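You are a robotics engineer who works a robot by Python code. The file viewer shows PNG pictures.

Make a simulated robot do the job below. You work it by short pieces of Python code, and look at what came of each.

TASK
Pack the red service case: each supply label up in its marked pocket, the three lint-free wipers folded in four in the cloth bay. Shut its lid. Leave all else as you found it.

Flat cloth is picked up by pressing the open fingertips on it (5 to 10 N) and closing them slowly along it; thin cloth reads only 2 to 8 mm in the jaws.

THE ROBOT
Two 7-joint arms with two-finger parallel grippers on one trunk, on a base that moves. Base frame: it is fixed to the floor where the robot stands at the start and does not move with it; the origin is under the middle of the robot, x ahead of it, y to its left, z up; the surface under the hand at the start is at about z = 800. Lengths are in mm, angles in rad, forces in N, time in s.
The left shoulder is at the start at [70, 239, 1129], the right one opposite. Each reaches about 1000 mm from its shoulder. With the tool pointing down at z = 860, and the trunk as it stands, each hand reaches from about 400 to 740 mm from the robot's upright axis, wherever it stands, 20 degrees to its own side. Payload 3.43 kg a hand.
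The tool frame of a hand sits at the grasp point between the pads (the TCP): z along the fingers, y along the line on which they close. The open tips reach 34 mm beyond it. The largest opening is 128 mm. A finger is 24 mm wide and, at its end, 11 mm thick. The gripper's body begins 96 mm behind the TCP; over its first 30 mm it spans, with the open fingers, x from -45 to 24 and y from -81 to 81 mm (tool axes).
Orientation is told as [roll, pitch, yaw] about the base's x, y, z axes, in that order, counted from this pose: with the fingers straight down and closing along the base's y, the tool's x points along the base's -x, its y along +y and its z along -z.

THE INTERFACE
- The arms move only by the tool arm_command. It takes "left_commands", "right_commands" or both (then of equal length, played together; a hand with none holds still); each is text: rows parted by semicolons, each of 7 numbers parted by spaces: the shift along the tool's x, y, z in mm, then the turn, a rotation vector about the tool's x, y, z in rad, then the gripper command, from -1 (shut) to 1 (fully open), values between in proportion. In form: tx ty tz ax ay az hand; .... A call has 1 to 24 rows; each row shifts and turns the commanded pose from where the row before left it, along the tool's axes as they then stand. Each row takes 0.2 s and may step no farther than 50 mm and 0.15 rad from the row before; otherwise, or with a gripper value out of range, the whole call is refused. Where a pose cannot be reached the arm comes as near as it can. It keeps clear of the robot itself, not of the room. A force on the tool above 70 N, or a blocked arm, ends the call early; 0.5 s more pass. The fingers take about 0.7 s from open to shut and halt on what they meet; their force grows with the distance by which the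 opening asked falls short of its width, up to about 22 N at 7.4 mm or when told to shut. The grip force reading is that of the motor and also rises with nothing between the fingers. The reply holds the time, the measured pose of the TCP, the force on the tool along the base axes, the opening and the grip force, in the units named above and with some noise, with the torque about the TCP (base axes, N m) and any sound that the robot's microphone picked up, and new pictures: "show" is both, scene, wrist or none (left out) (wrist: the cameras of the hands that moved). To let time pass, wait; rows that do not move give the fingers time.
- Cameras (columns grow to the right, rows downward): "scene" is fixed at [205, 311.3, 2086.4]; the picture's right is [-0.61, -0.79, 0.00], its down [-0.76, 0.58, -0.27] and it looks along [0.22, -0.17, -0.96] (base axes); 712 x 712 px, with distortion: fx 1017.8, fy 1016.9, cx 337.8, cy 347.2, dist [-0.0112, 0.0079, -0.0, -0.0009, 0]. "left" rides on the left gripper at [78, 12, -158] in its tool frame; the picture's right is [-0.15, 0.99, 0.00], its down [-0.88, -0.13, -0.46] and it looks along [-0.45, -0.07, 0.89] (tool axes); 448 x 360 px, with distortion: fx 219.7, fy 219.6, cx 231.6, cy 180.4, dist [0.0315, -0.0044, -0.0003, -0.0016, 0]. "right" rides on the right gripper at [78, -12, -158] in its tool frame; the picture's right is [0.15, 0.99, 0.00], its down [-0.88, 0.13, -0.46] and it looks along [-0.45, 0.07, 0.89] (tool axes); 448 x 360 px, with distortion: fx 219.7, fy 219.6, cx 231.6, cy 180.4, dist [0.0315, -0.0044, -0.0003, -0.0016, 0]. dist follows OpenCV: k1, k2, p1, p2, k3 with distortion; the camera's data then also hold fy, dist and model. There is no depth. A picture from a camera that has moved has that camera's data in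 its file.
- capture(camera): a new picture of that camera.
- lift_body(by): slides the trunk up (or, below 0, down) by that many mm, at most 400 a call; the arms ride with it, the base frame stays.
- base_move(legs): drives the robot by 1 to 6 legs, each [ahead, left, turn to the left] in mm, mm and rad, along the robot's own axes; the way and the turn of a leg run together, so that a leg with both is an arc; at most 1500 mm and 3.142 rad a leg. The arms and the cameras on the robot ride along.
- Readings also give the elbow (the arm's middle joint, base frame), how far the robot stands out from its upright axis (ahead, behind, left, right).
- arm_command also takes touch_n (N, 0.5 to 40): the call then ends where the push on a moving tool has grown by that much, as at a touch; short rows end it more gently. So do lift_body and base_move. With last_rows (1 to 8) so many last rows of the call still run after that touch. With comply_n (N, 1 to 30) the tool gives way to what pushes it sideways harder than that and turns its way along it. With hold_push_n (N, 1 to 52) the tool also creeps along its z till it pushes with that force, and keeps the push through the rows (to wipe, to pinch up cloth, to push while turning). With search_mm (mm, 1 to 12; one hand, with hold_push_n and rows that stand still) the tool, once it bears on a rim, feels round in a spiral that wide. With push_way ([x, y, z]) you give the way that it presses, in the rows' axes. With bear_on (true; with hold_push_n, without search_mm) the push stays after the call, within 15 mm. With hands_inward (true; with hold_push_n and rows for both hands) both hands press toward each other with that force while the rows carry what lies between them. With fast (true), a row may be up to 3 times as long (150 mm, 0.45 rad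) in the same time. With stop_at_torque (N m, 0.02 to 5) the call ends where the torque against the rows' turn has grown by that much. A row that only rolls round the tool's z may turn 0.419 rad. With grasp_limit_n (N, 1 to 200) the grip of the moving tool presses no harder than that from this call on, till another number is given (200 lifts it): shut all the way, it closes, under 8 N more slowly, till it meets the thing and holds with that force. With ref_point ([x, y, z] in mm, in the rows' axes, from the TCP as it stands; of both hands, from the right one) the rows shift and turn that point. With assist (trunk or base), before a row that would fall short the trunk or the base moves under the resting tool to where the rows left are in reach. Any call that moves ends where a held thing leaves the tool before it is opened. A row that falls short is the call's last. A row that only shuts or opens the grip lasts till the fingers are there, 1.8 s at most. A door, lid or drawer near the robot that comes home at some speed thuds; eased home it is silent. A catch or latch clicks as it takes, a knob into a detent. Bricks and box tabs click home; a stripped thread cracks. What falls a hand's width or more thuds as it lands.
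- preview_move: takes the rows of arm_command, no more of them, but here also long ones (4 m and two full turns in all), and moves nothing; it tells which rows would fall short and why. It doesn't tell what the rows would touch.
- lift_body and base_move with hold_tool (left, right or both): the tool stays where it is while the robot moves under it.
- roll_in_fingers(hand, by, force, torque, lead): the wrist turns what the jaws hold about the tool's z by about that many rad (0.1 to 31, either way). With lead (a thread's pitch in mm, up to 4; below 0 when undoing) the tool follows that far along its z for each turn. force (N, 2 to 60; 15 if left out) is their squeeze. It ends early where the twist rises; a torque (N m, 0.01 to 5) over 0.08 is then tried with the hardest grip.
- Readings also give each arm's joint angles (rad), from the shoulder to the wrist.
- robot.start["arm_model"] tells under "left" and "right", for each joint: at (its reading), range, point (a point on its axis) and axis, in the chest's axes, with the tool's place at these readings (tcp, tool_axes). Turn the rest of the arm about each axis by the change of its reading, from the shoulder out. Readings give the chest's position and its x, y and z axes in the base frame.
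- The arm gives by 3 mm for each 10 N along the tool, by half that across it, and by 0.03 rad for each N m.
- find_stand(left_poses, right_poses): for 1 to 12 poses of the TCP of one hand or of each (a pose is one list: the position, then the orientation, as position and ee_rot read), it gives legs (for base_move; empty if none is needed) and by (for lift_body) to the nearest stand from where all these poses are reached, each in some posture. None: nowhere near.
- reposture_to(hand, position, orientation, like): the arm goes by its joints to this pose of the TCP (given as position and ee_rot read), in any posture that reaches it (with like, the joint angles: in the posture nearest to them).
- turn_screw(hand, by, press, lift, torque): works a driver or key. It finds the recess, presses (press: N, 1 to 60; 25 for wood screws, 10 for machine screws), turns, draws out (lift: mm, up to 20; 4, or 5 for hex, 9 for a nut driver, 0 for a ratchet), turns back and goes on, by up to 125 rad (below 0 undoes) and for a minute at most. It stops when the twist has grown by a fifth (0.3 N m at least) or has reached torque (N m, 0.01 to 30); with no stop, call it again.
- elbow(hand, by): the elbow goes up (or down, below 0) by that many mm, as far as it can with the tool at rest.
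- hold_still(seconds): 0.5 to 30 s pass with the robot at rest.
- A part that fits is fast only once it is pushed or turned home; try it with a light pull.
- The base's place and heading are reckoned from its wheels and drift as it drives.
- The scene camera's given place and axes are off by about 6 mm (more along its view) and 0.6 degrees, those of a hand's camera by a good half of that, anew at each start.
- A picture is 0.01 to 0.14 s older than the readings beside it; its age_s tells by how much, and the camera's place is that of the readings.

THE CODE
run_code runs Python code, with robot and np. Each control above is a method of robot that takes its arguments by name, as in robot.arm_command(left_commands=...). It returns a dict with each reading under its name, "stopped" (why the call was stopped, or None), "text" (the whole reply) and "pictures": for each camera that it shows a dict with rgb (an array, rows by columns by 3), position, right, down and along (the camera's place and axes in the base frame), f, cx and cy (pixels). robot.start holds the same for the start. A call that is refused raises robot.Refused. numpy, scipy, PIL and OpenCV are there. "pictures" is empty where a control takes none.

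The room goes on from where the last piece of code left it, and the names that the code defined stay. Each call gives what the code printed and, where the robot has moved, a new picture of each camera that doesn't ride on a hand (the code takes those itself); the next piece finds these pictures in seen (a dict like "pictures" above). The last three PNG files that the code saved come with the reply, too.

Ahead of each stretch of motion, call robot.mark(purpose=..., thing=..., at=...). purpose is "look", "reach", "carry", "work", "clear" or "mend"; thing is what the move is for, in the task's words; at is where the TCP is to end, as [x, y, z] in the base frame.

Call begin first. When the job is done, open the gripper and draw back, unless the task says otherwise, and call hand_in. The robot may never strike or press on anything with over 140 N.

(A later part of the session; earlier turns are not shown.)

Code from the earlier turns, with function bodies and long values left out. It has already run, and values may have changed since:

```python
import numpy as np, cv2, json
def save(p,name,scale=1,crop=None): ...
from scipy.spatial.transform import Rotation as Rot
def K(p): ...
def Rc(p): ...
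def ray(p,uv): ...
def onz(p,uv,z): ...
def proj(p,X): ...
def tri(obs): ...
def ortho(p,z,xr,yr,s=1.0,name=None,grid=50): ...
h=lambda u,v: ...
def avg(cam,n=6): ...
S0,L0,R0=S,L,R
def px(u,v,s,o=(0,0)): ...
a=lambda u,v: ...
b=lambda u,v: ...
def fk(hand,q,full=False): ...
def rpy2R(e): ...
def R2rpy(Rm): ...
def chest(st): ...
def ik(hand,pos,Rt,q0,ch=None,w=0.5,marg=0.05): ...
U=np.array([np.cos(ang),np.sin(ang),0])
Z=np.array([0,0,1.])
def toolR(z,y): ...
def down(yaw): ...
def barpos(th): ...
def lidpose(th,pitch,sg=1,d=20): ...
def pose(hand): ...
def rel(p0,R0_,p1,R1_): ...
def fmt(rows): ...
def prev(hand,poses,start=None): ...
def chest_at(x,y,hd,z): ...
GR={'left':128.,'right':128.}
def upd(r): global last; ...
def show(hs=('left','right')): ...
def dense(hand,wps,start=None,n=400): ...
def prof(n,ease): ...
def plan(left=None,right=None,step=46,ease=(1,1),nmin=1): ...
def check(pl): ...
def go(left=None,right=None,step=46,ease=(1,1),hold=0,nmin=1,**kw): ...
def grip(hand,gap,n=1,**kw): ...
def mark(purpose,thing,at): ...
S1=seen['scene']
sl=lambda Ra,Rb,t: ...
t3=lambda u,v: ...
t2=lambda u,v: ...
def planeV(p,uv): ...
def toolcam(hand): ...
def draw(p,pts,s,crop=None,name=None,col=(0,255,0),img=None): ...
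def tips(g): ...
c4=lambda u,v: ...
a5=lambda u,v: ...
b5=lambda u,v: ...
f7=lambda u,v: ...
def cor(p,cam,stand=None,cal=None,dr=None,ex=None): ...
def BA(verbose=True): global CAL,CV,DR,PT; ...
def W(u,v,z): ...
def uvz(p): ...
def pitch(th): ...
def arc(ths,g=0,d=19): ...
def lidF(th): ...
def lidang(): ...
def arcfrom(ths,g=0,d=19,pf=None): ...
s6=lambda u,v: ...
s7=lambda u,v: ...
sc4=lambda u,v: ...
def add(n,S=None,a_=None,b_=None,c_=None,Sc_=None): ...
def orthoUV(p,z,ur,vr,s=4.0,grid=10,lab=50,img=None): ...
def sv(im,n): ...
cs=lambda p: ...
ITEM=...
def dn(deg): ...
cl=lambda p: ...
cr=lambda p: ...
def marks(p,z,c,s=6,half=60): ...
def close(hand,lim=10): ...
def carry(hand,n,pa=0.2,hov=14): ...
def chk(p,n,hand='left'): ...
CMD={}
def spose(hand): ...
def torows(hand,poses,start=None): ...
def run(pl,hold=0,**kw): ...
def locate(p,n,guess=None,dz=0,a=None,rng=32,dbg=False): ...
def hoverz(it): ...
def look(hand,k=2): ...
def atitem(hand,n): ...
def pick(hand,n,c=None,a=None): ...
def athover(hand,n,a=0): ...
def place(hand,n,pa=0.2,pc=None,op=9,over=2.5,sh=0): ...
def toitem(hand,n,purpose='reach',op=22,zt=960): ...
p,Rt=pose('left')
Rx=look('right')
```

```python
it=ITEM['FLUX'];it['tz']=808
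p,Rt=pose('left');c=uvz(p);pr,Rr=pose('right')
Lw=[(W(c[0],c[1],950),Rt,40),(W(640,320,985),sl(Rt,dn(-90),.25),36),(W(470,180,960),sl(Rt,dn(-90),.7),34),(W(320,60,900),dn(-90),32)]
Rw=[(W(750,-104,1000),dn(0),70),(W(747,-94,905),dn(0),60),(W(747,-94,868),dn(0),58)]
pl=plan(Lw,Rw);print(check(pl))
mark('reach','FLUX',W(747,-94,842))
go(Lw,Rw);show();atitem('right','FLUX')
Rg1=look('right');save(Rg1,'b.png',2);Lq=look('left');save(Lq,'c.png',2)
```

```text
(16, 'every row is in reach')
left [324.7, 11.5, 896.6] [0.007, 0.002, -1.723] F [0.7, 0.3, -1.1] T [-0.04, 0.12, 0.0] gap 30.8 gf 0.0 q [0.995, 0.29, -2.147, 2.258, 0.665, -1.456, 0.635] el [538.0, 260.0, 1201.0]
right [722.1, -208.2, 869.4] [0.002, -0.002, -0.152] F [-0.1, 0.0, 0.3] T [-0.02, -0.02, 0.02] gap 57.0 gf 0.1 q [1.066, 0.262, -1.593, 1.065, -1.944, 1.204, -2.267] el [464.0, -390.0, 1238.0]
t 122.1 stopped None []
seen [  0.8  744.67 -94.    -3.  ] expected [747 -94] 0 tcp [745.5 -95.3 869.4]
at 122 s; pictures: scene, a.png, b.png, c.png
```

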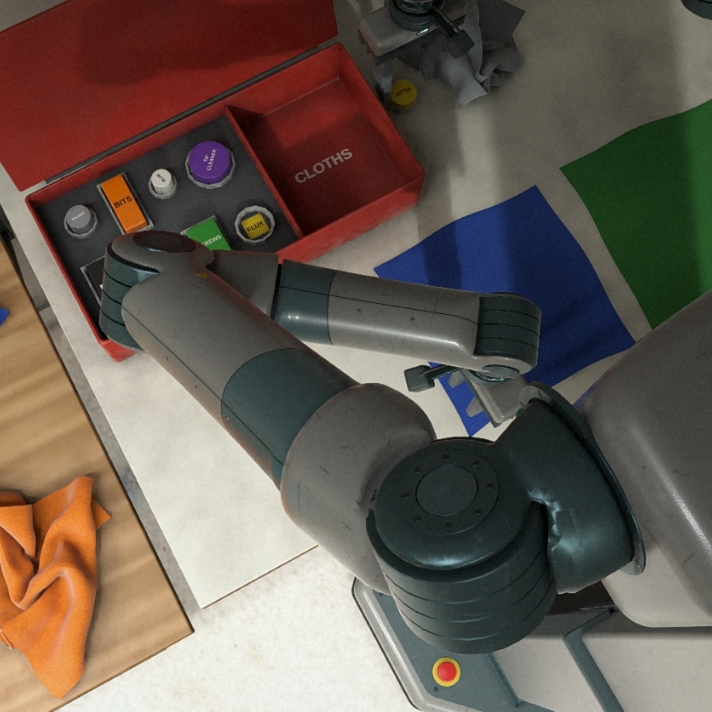

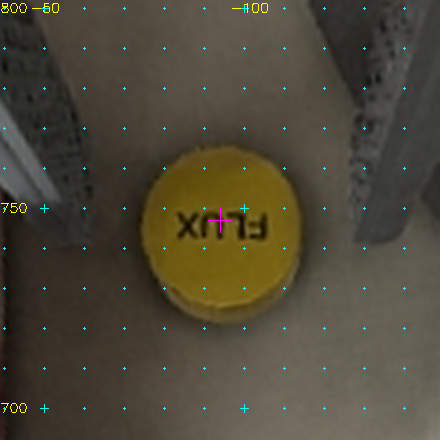

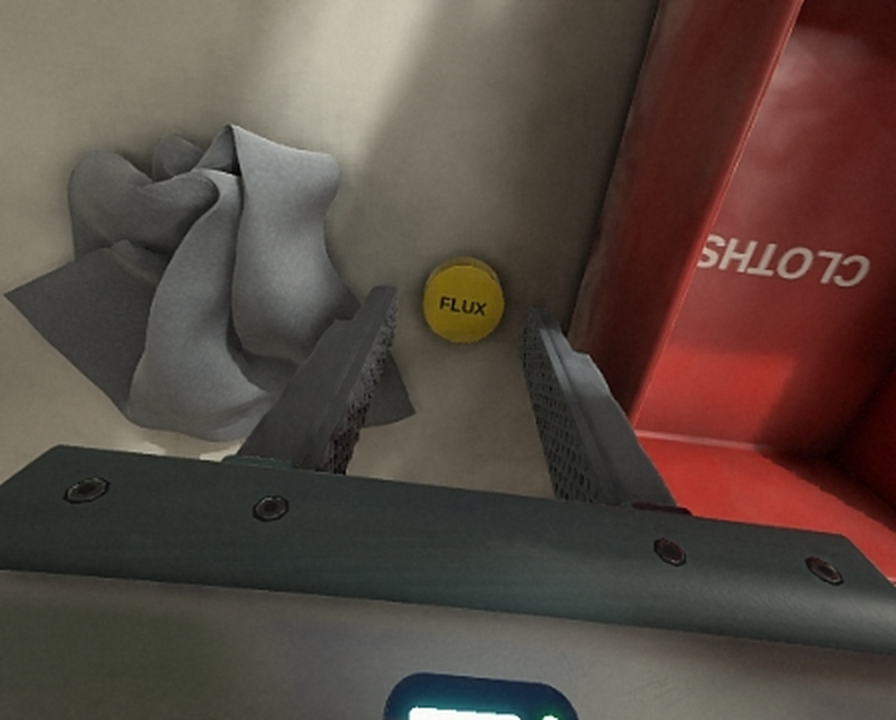

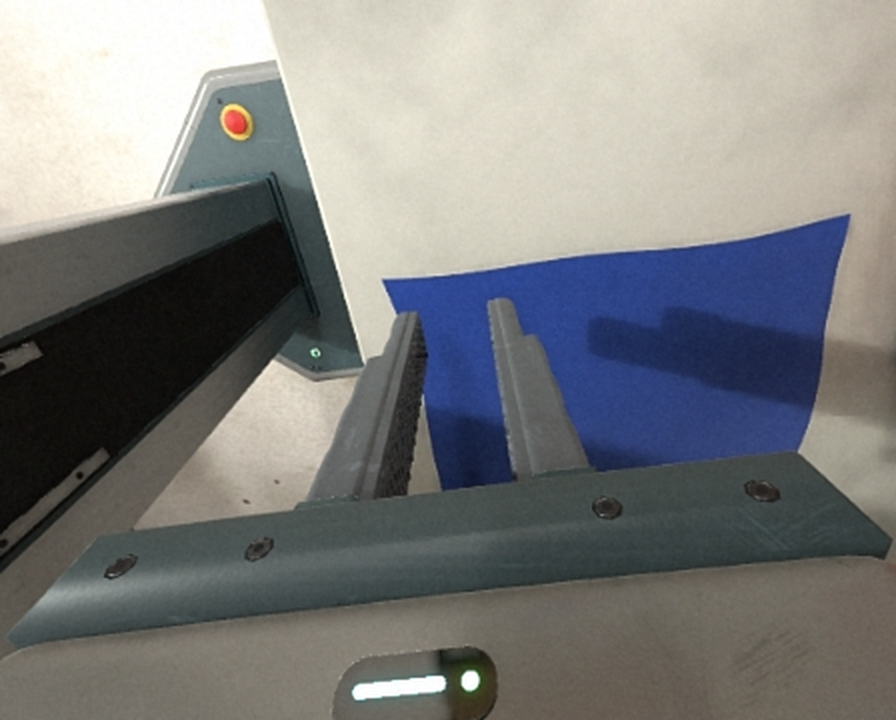

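```python
it=ITEM['FLUX'];it['tz']=806.5
pick('right','FLUX',c=(745.2,-94.2))
p,Rt=pose('right');pu,pv=it['p']
mark('carry','FLUX',W(pu,pv,902.3))
go(right=[(p+Z*70,Rt),(W(735,-70,965),dn(0)),(W(685,70,975),dn(0)),(W(pu,pv,950),dn(0)),(W(pu,pv,918),dn(0))]);show(['right'])
_=athover('right','FLUX')
```

```text
FLUX gap 38.8 gf 7.8 F [0.1, -0.9, 1.0] tcp [745.8 -94.  840.4] t 125.2
right [668.3, 87.8, 917.3] [-0.003, 0.0, -0.154] F [0.2, 0.0, 0.1] T [-0.01, 0.04, 0.02] gap 38.8 gf 7.7 q [1.077, -0.223, -1.646, 0.951, -1.998, 1.333, -1.899] el [487.0, -185.0, 1248.0]
t 128.2 stopped None []
held item [  0.56 646.33 189.    -5.  ] tcp [647.  189.  917.3] pocket (647.6, 187.6) gap 38.8 F [0.2, 0.0, 0.1] t 128.2
at 128 s; pictures: scene, a.png
```

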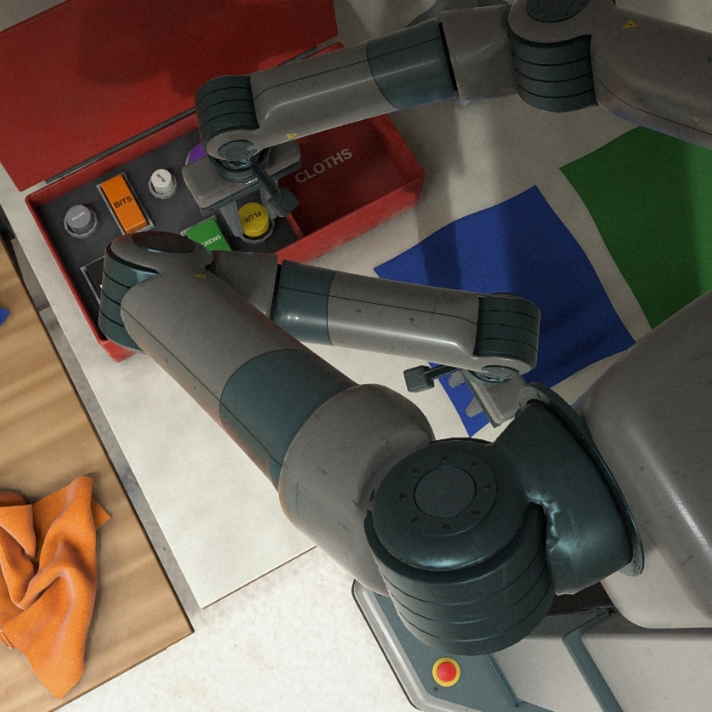

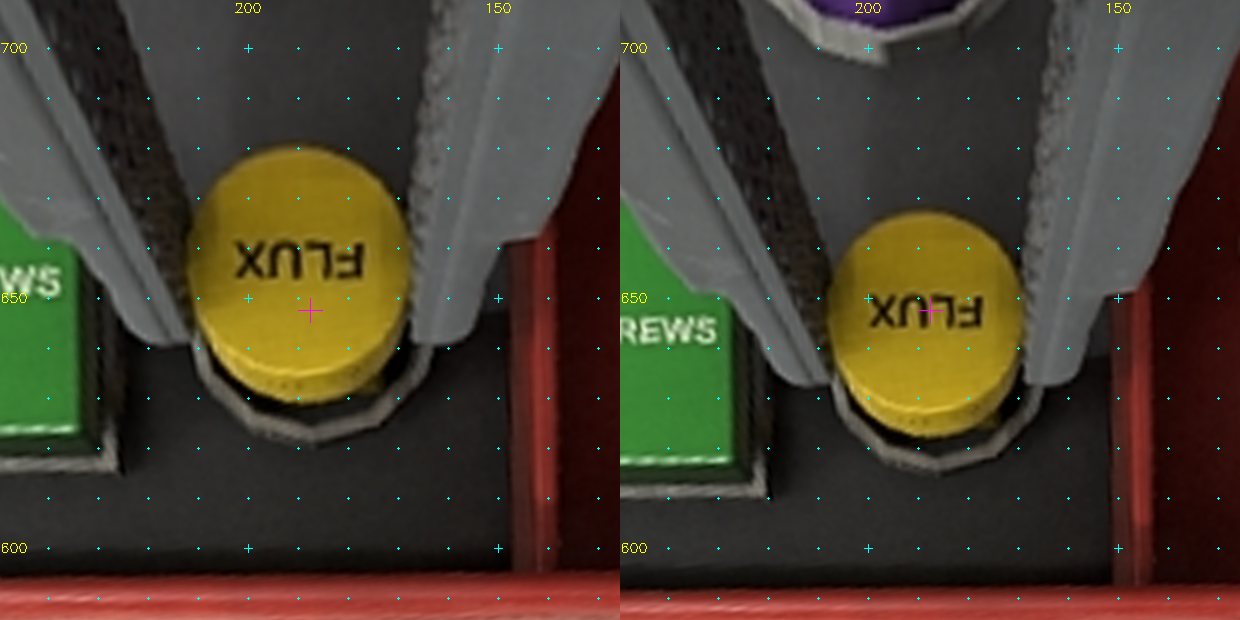

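```python
ITEM['FLUX']['held']=np.array([1,647.2,188.6,0])
place('right','FLUX',pa=0,pc=(647.8,187.3),op=7)
p,Rt=pose('right');c=uvz(p)
mark('reach','blue wiper',W(311,-163,836))
go(right=[(W(c[0],c[1],950),Rt,46),(W(590,90,975),sl(Rt,dn(90),.2),40),(W(460,-110,955),sl(Rt,dn(90),.7),34),(W(318,-165,895),dn(90),32)]);show()
Rq=look('right',3);save(Rq,'b.png',2);Lq=look('left',3)
sv(np.vstack([orthoUV(Lq,801,(230,600),(-300,110),2,grid=25),orthoUV(Rq,801,(230,600),(-300,110),2,grid=25)]),'a.png')
```

```text
STOP stopped in row 4 (right hand): the force on the tool changed by as much as was asked; the commanded pose now l
down at [648.1 188.  901.6] expected z 902.3 F [-1.2, -0.9, 1.7]
opened 45.6 [0.8, -0.4, 2.2]
left [324.2, 10.9, 896.9] [0.007, 0.003, -1.723] F [0.4, 0.5, -1.2] T [-0.08, 0.07, -0.01] gap 30.8 gf 0.1 q [0.995, 0.29, -2.147, 2.255, 0.667, -1.452, 0.632] el [538.0, 260.0, 1201.0]
right [287.9, -212.1, 895.5] [-0.002, 0.0, 1.41] F [0.3, -0.2, 0.3] T [0.03, 0.08, 0.01] gap 33.6 gf 0.1 q [1.023, 0.6, -2.238, 2.368, -2.621, 1.349, -2.641] el [376.0, -520.0, 1235.0]
t 135.0 stopped None []
at 135 s; pictures: scene, b.png, a.png
```

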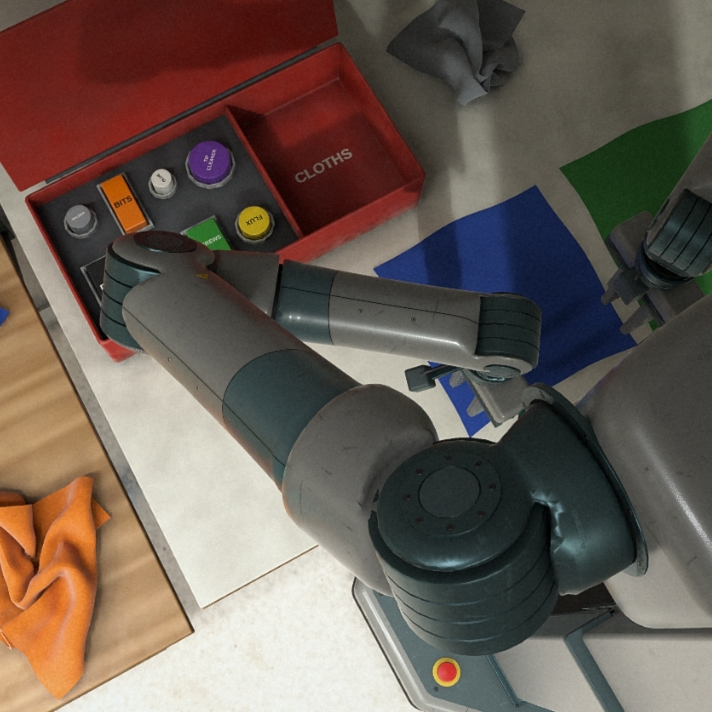

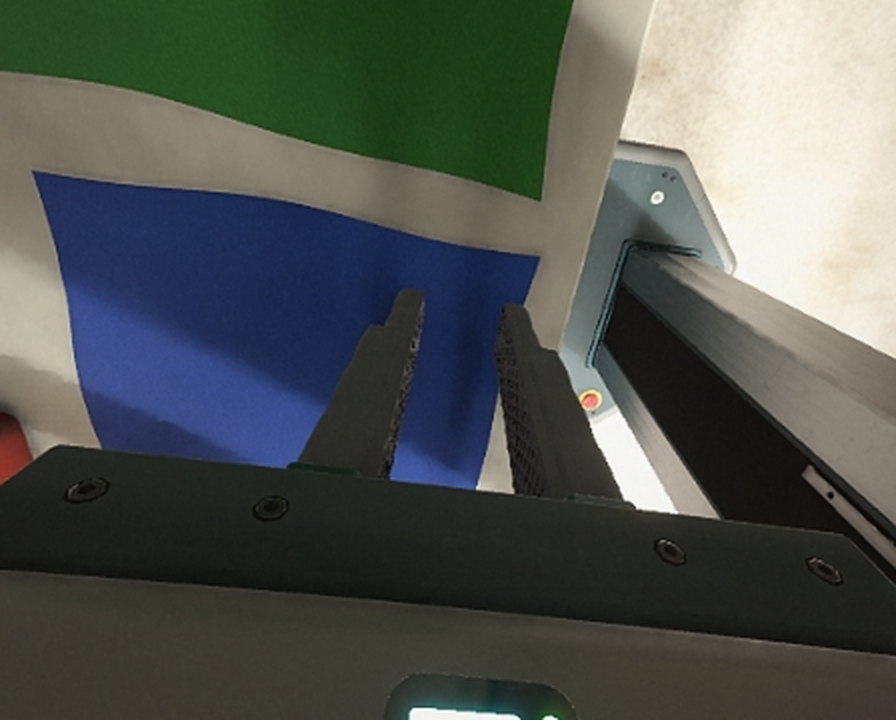

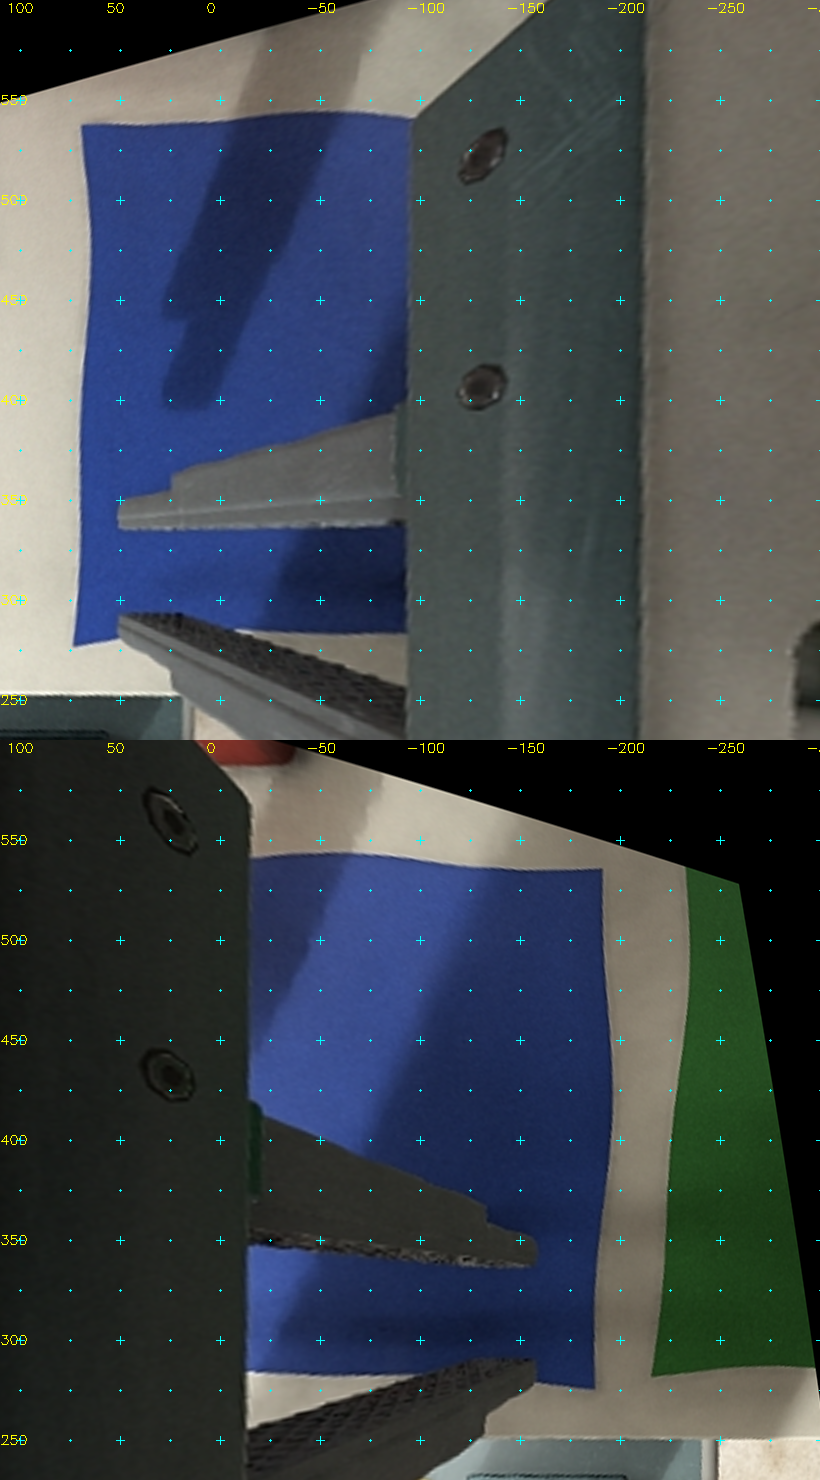

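```python
def tl(yaw,tilt,dirn=U):
    # tool down at yaw, then tilted so that the fingers point against dirn
    return Rot.from_rotvec(np.cross(Z,dirn)*np.radians(tilt)).as_matrix()@dn(yaw)
def tip(u,v,z,Rt): return W(u,v,z)-Rt[:,2]*34
print(uvz(tl(0,30)[:,2]*100))
for T in (0,20,35,45):
    out={}
    for hd,v,yw in(('left',56,-90),('right',-169,90)):
        ps=[]
        for u,z,t in[(302,801,0),(317,801,0),(345,850,.2*T),(410,880,.5*T),(470,845,.8*T),(505,812,T),(540,812,T)]:
            Rt=tl(yw,t);ps.append((tip(u,v,z,Rt),Rt,30))
        out[hd]=ps
    print(T,check(out)[1][:300])
```

```text
[-50.   -0.  -86.6]
0 every row is in reach
20 right hand would fall short: row 5, 6, 7 (row 5: joint 3, 7 at its end (1 is at the shoulder); short by 38.0 mm and 0.052 rad; another posture of the arm reaches the last pose; with assist the robot looks for a place from which the rows are in reach)
35 right hand would fall short: row 4, 5, 6, 7 (row 4: joint 3, 7 at its end (1 is at the shoulder); short by 7.0 mm and 0.017 rad; another posture of the arm reaches the last pose; with assist the robot looks for a place from which the rows are in reach)
45 right hand would fall short: row 4, 5, 6, 7 (row 4: joint 3, 7 at its end (1 is at the shoulder); short by 25.0 mm and 0.087 rad; another posture of the arm reaches the last pose; with assist the robot looks for a place from which the rows are in reach)
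at 135 s; pictures: scene
```

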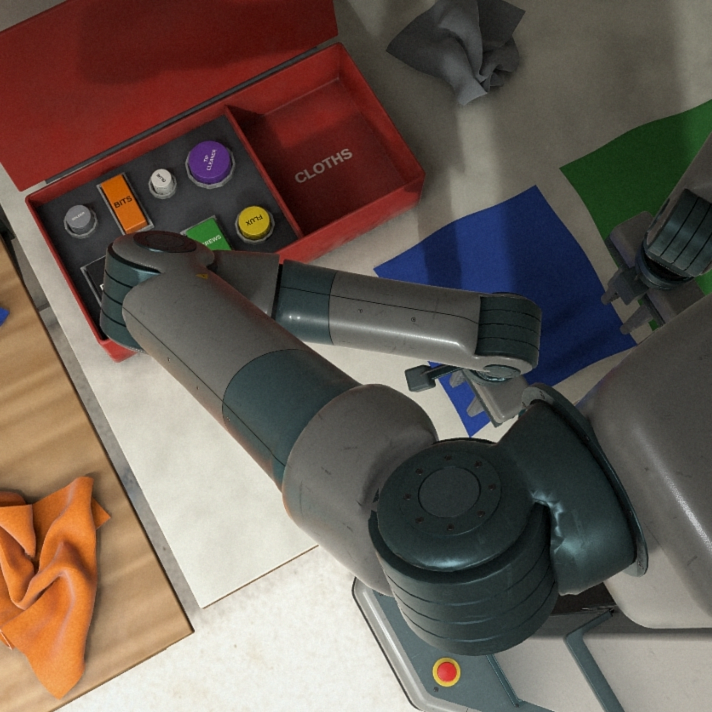

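```python
def pinch(pts,g=30,F=7,z0=838.5,shift=None):
    # pts: hand -> (u,v,yaw); shift: uv travel of the hand while the jaws close
    go(**{hd:[(W(u,v,z0+16),dn(y),g),(W(u,v,z0),dn(y),g)] for hd,(u,v,y) in pts.items()},step=30,grasp_limit_n=200)
    gs=[g]*5+list(np.arange(g-5,0,-5.))+[0,0,0];rows={}
    for hd,(u,v,y) in pts.items():
        sh=np.zeros(3) if shift is None else W(*shift,0);Rt=dn(y);prev_=0;rr=[]
        for gg in gs:
            f=1-gg/g;rr.append(np.r_[Rt.T@sh*(f-prev_),0,0,0,gg/64-1]);prev_=f
        rows[hd+'_commands']=fmt(rr);GR[hd]=0;CMD.pop(hd,None)
    upd(robot.arm_command(**rows,hold_push_n=F));show(list(pts))
    for hd in pts: print(hd,uvz(pose(hd)[0]))
mark('reach','blue wiper',W(302,56,835))
pinch({'left':(302,56,-90),'right':(300,-169,90)},shift=(14,0))
print(last['text'][:200])
def both(name='a.png',crop=(130,80,330,220),s=3.5):
    global Lq,Rq
    Lq=look('left');Rq=look('right');sv(np.hstack([draw(Lq,[],s,crop),draw(Rq,[],s,crop)]),name)
both()
```

```text
left [319.5, 6.3, 835.7] [-0.003, -0.005, -1.728] F [-2.1, 0.1, 5.6] T [-0.09, 0.03, 0.01] gap 0.0 gf 17.2 q [0.913, 0.286, -2.175, 2.091, 0.602, -1.34, 0.562] el [517.0, 263.0, 1174.0]
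right [284.1, -213.5, 836.2] [0.005, -0.004, 1.424] F [-0.9, 1.2, 5.5] T [0.15, 0.04, 0.01] gap 3.6 gf 4.8 q [0.951, 0.581, -2.269, 2.208, -2.679, 1.232, -2.681] el [365.0, -511.0, 1211.0]
t 139.1 stopped None []
left [314.8  55.1 835.7]
right [ 313.4 -167.5  836.2]
time_s: 139.1
left_position: [319.5, 6.3, 835.7]
left_ee_rot: [-0.003, -0.005, -1.728]
left_ft_force: [-2.1, 0.1, 5.6]
left_mean force: [-2.49, -0.51, 7.31]
left_torque: [-0.09, 0.03, 0.01]
left_finge
at 139 s; pictures: scene, a.png
```

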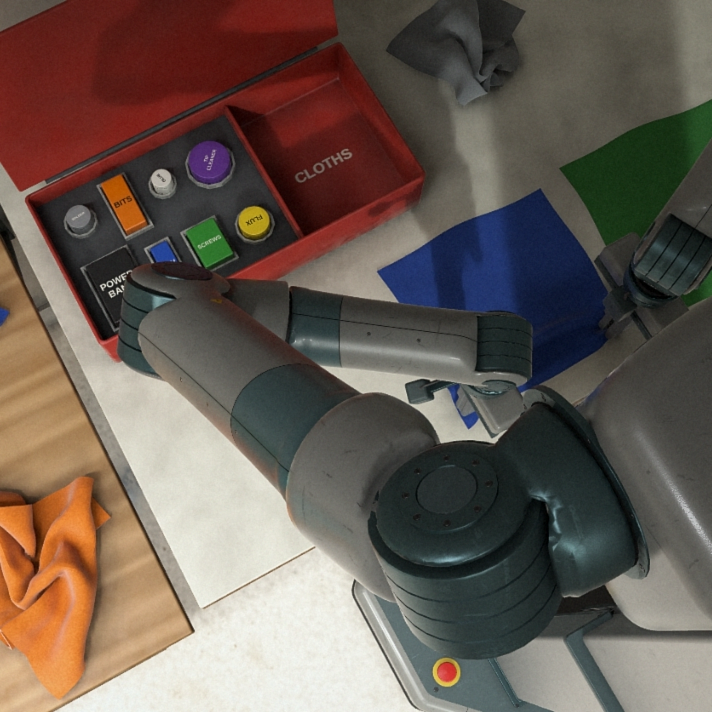

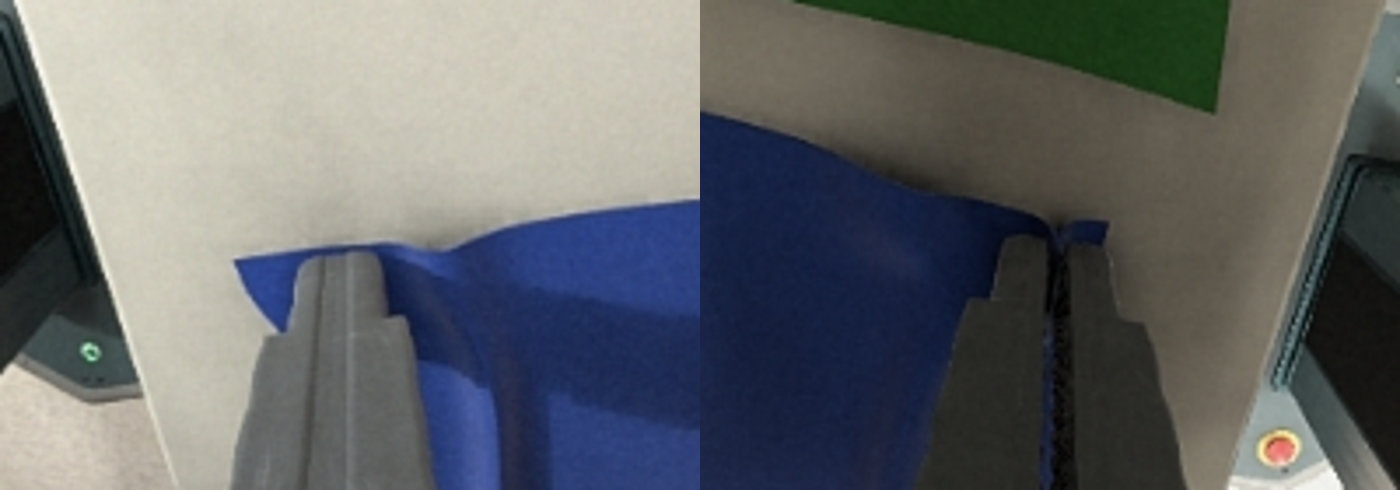

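```python
r=robot.capture(camera='left');print(r['text'][:900])
sv(np.hstack([orthoUV(Lq,801,(250,400),(-40,100),5,grid=10),orthoUV(Rq,801,(250,400),(-210,-70),5,grid=10)]),'a.png')
sv(np.hstack([draw(Lq,[],1.7),draw(Rq,[],1.7)]),'b.png')
```

```text
taken
at 139 s; pictures: a.png, b.png
```

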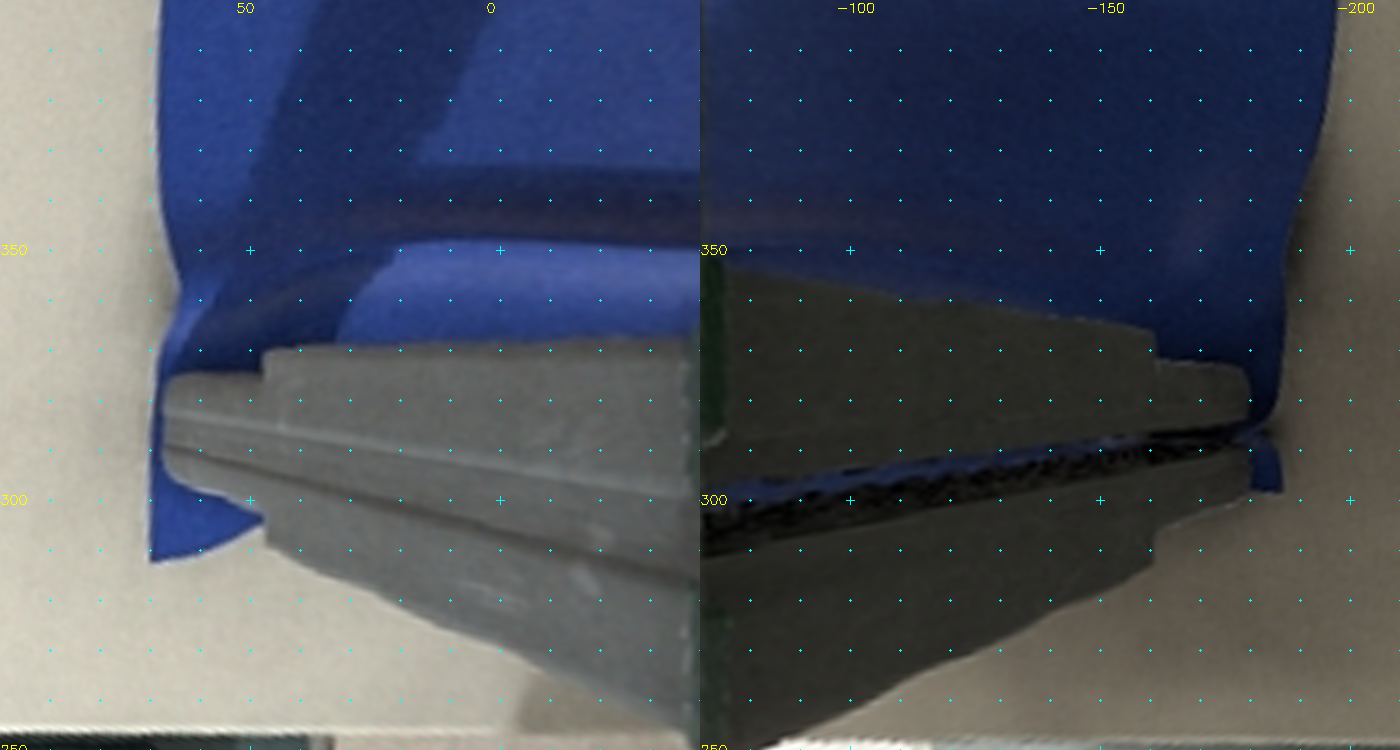

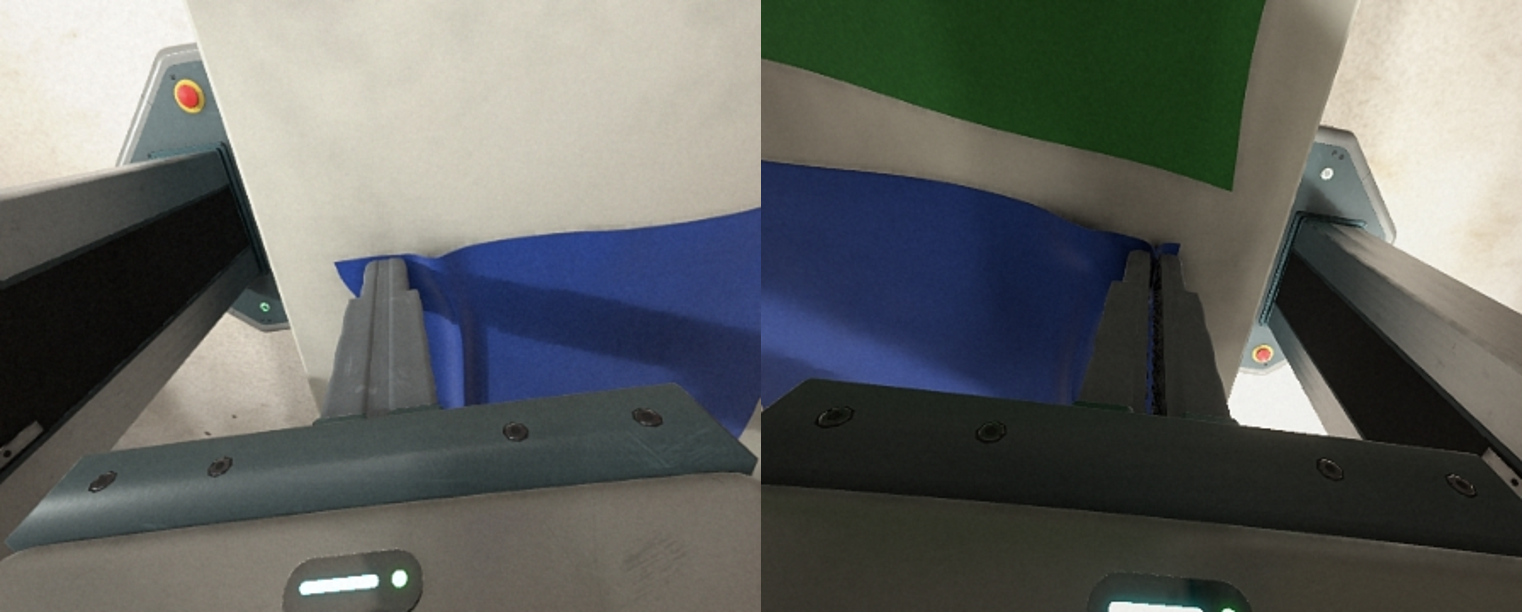

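```python
mark('mend','blue wiper',W(317,55,835))
p,Rt=pose('left')
run({'left':[(W(315,55,842),dn(-90),0),(W(316,55,849),dn(-90),18),(W(317,55,850),dn(-90),38),(W(317,55,848),dn(-90),38)]});show()
Lq=look('left');sv(orthoUV(Lq,801,(250,400),(-40,100),5,grid=10),'a.png')
```

```text
left [322.8, 6.7, 845.6] [0.002, 0.007, -1.724] F [0.4, -0.1, -1.8] T [0.02, 0.05, -0.01] gap 37.8 gf 0.1 q [0.925, 0.283, -2.166, 2.114, 0.616, -1.374, 0.571] el [520.0, 261.0, 1177.0]
right [284.5, -213.7, 836.3] [0.003, -0.002, 1.422] F [-0.9, 0.7, 5.2] T [0.12, -0.03, 0.01] gap 3.2 gf 4.4 q [0.951, 0.581, -2.269, 2.208, -2.681, 1.236, -2.677] el [365.0, -511.0, 1211.0]
t 140.3 stopped None []
at 140 s; pictures: scene, a.png
```

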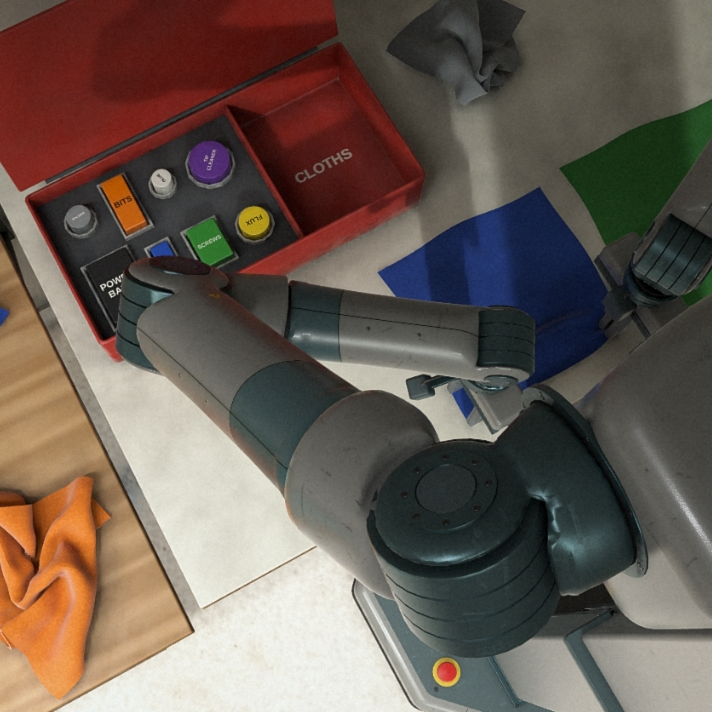

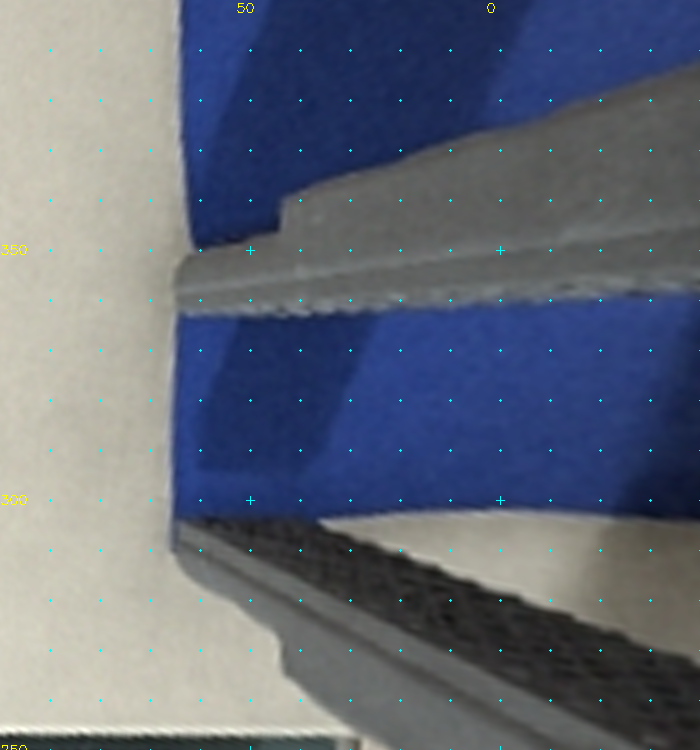

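```python
def pinch(pts,g=38,F=9,z0=838.5,direct=False,lim=200):
    go(**{hd:([] if direct else [(W(u,v,z0+16),dn(y),g)])+[(W(u,v,z0),dn(y),g)] for hd,(u,v,y) in pts.items()},step=30,grasp_limit_n=lim,nmin=2)
    gs=[g]*4+list(np.arange(g-5,7,-5.))+[0,0,0,0];rows={}
    for hd,(u,v,y) in pts.items():
        rows[hd+'_commands']=fmt([[0,0,0,0,0,0,gg/64-1] for gg in gs]);GR[hd]=0;CMD.pop(hd,None)
    upd(robot.arm_command(**rows,hold_push_n=F));show()
    for hd in pts: print(hd,uvz(pose(hd)[0]))
pinch({'left':(320,50,-90)},direct=True)
both()
```

```text
left [324.8, -0.4, 836.0] [0.009, 0.0, -1.724] F [1.9, 0.7, 9.0] T [-0.03, -0.03, 0.01] gap 2.6 gf 18.6 q [0.909, 0.274, -2.162, 2.079, 0.604, -1.356, 0.559] el [516.0, 258.0, 1172.0]
right [284.4, -213.7, 836.3] [0.003, -0.002, 1.422] F [-0.5, 0.7, 5.5] T [0.12, -0.01, 0.01] gap 3.2 gf 4.1 q [0.951, 0.581, -2.269, 2.208, -2.683, 1.236, -2.677] el [365.0, -511.0, 1211.0]
t 145.4 stopped None []
left [321.   49.3 836. ]
at 145 s; pictures: scene, a.png
```

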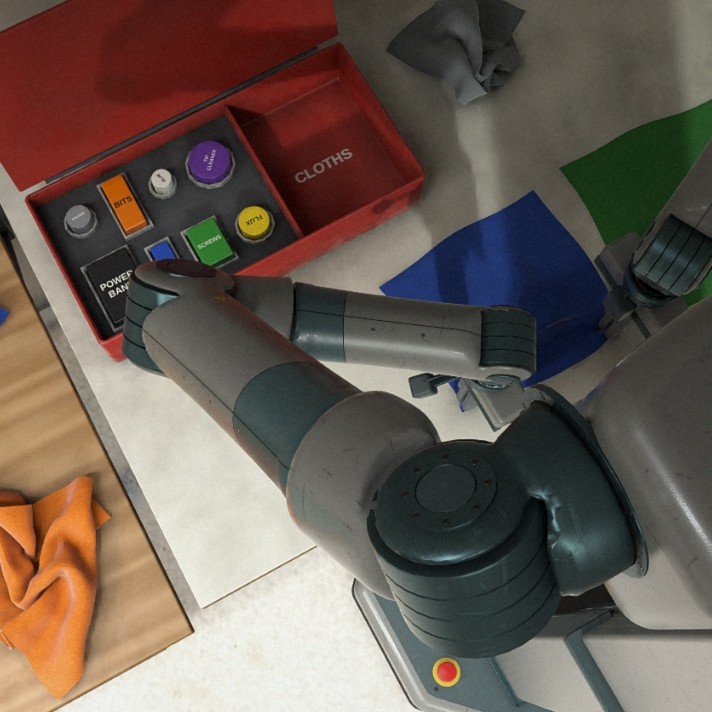

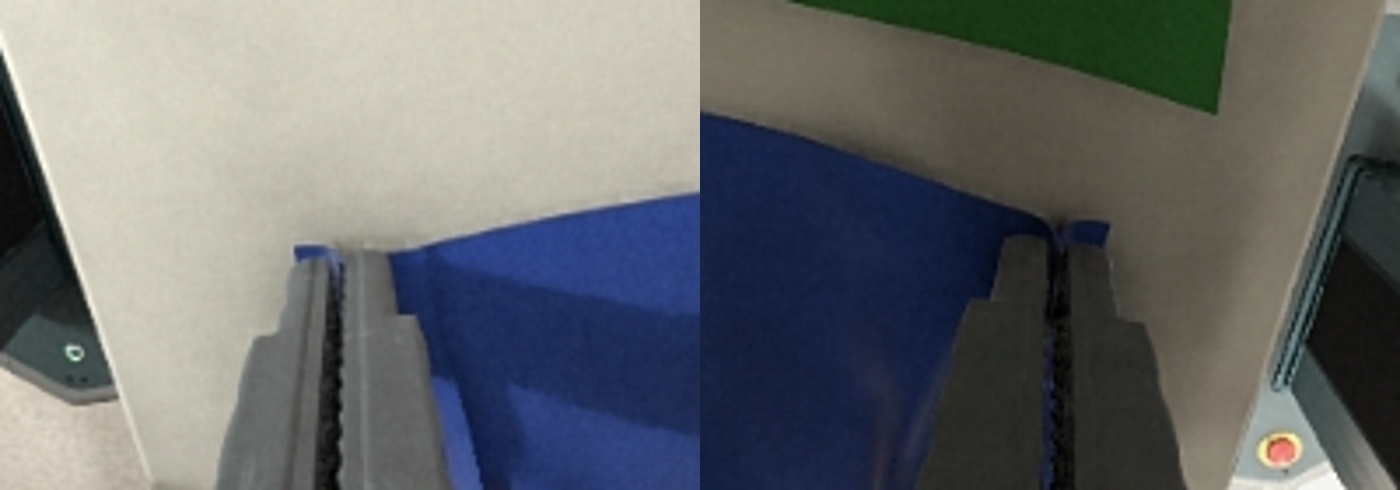

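```python
Sx=avg('scene',2)
sv(np.hstack([orthoUV(cs(Sx),801,(260,600),(-230,110),2,grid=10),orthoUV(Lq,801,(260,600),(-60,110),2,grid=10),orthoUV(Rq,801,(260,600),(-230,-60),2,grid=10)]),'a.png')
```

```text
at 145 s; pictures: a.png
```

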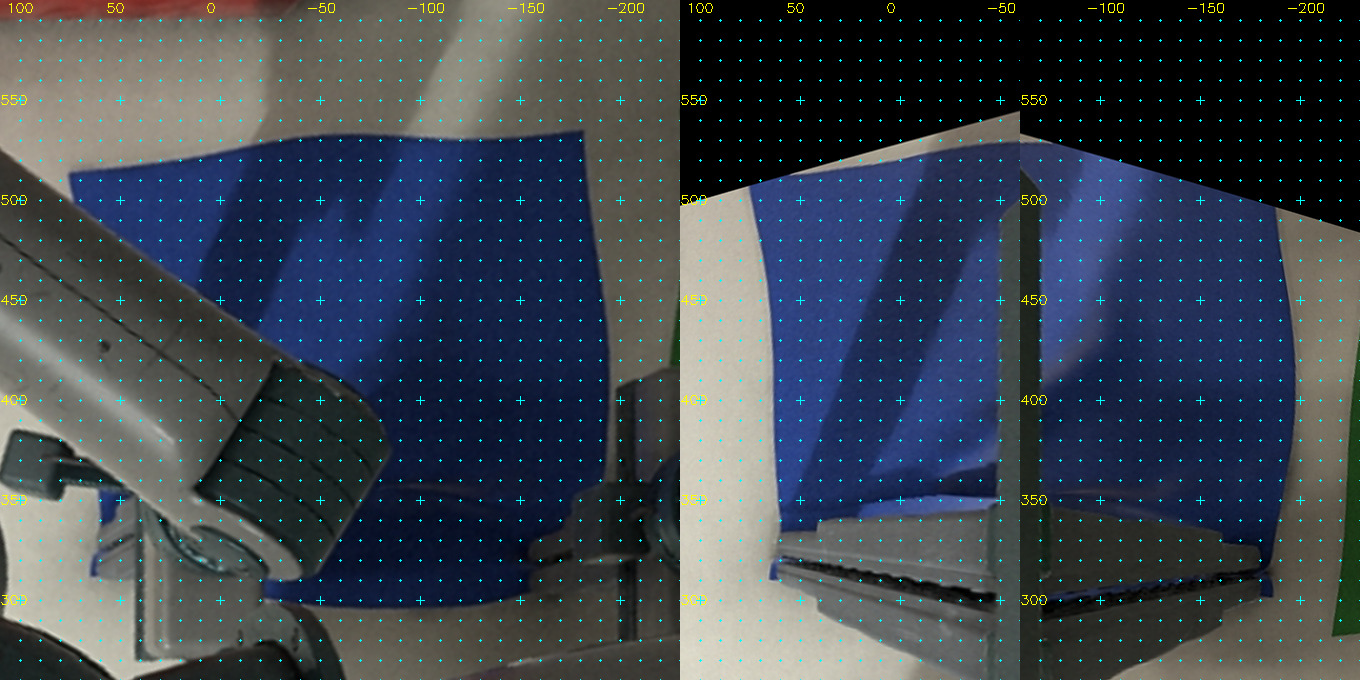

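```python
def foldarc(hand,end,hgt,zend=812,Rend=None):
    p,Rt=pose(hand);a_=uvz(p+Rt[:,2]*34);e=np.array(end,float);w=[];Rend=Rt if Rend is None else Rend
    for f,hh in((.03,.2),(.2,.68),(.5,1),(.8,.68),(.97,.25),(1,0)):
        q=a_[:2]+(e-a_[:2])*f;R_=sl(Rt,Rend,f);w.append((tip(q[0],q[1],max(802+hgt*hh,zend if f>.9 else 0),R_),R_,0))
    return w
mark('work','blue wiper',W(456,59,846))
go(foldarc('left',(456,58),60,Rend=dn(-88)),foldarc('right',(491,-165),70,Rend=dn(90)),step=24);show()
both(crop=(80,50,380,230),s=2.4)
sv(np.hstack([orthoUV(Lq,803,(340,580),(-60,110),3,grid=10),orthoUV(Rq,803,(340,580),(-230,-60),3,grid=10)]),'b.png')
```

```text
left [458.2, -11.5, 841.7] [-0.004, -0.002, -1.691] F [0.2, -1.5, -0.1] T [-0.17, 0.01, 0.01] gap 2.6 gf 18.8 q [1.063, 0.337, -2.063, 1.887, 0.848, -1.173, 0.293] el [554.0, 277.0, 1229.0]
right [460.3, -238.7, 844.1] [0.002, 0.002, 1.416] F [-0.3, 1.9, 0.8] T [0.1, -0.01, 0.03] gap 3.0 gf 3.4 q [1.211, 0.532, -2.225, 1.911, -2.262, 0.967, -3.0] el [428.0, -502.0, 1291.0]
t 148.2 stopped None []
at 148 s; pictures: scene, a.png, b.png
```

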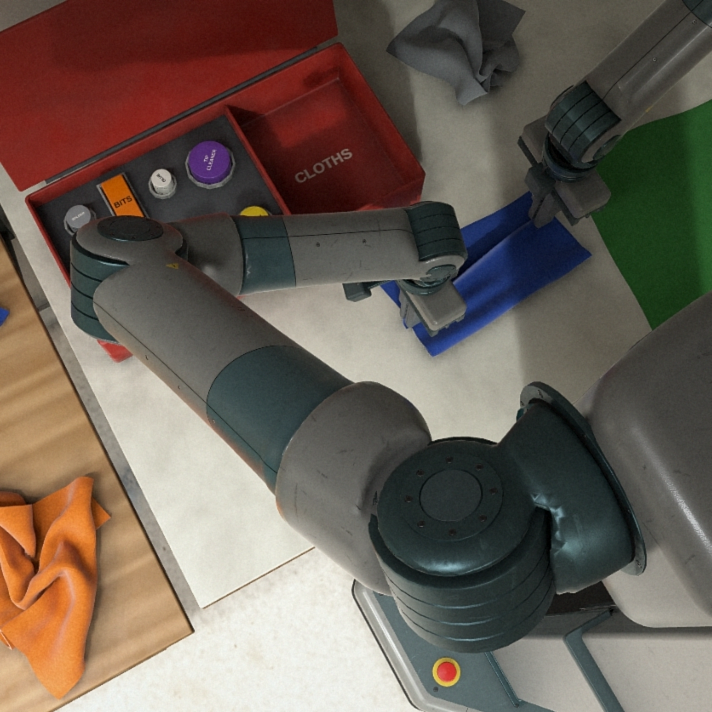

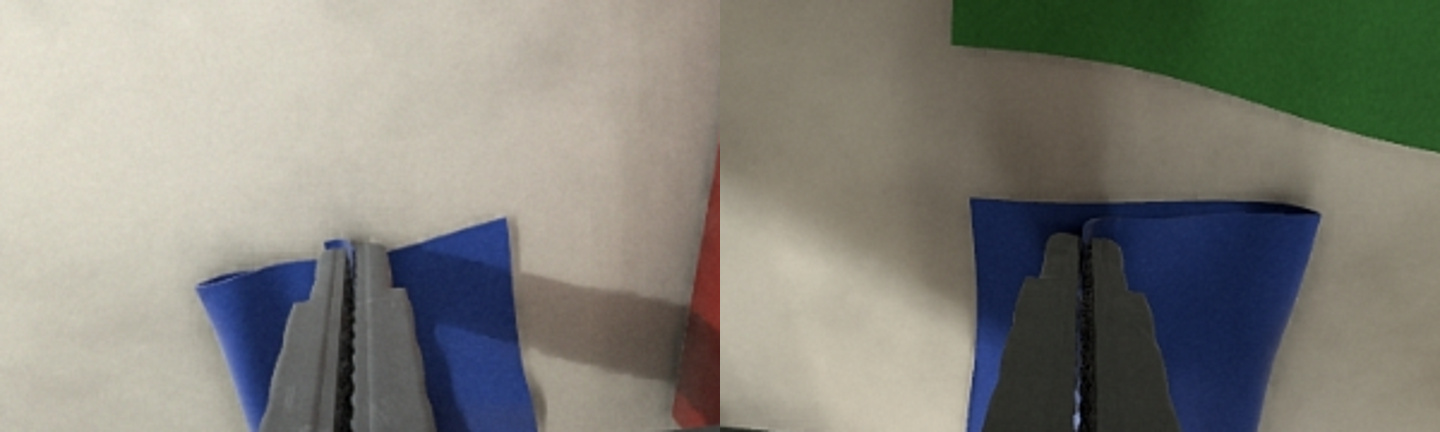

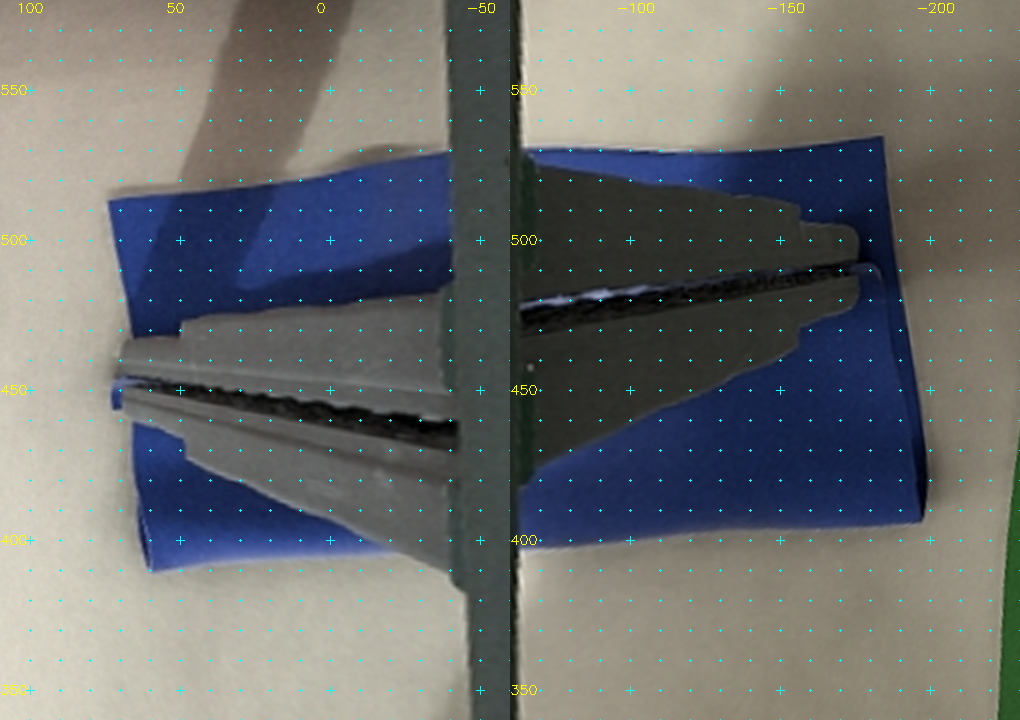

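```python
mark('clear','blue wiper',W(486,58,846))
pl={}
for hd,yw in(('left',-88),('right',86)):
    c=uvz(pose(hd)[0])
    pl[hd]=[(W(c[0]+du,c[1],844),dn(yw),g) for du,g in((2,16),(12,36),(24,52),(30,52))]
print(check(pl));run(pl);show()
both(crop=(80,50,380,230),s=2.4)
sv(np.hstack([orthoUV(Lq,803,(340,580),(-60,110),3,grid=10),orthoUV(Rq,803,(340,580),(-230,-60),3,grid=10)]),'b.png')
```

```text
(4, 'every row is in reach')
left [489.0, -15.3, 843.6] [-0.005, -0.002, -1.683] F [0.2, 0.2, -1.1] T [-0.04, 0.02, 0.0] gap 52.2 gf 0.0 q [1.098, 0.333, -2.058, 1.824, 0.913, -1.133, 0.23] el [561.0, 274.0, 1242.0]
right [490.3, -243.8, 843.3] [0.003, 0.002, 1.347] F [0.2, -0.1, 0.0] T [0.01, 0.06, -0.01] gap 52.0 gf 0.0 q [1.246, 0.508, -2.236, 1.833, -2.18, 0.916, -3.007] el [438.0, -494.0, 1302.0]
t 150.0 stopped None []
at 150 s; pictures: scene, a.png, b.png
```

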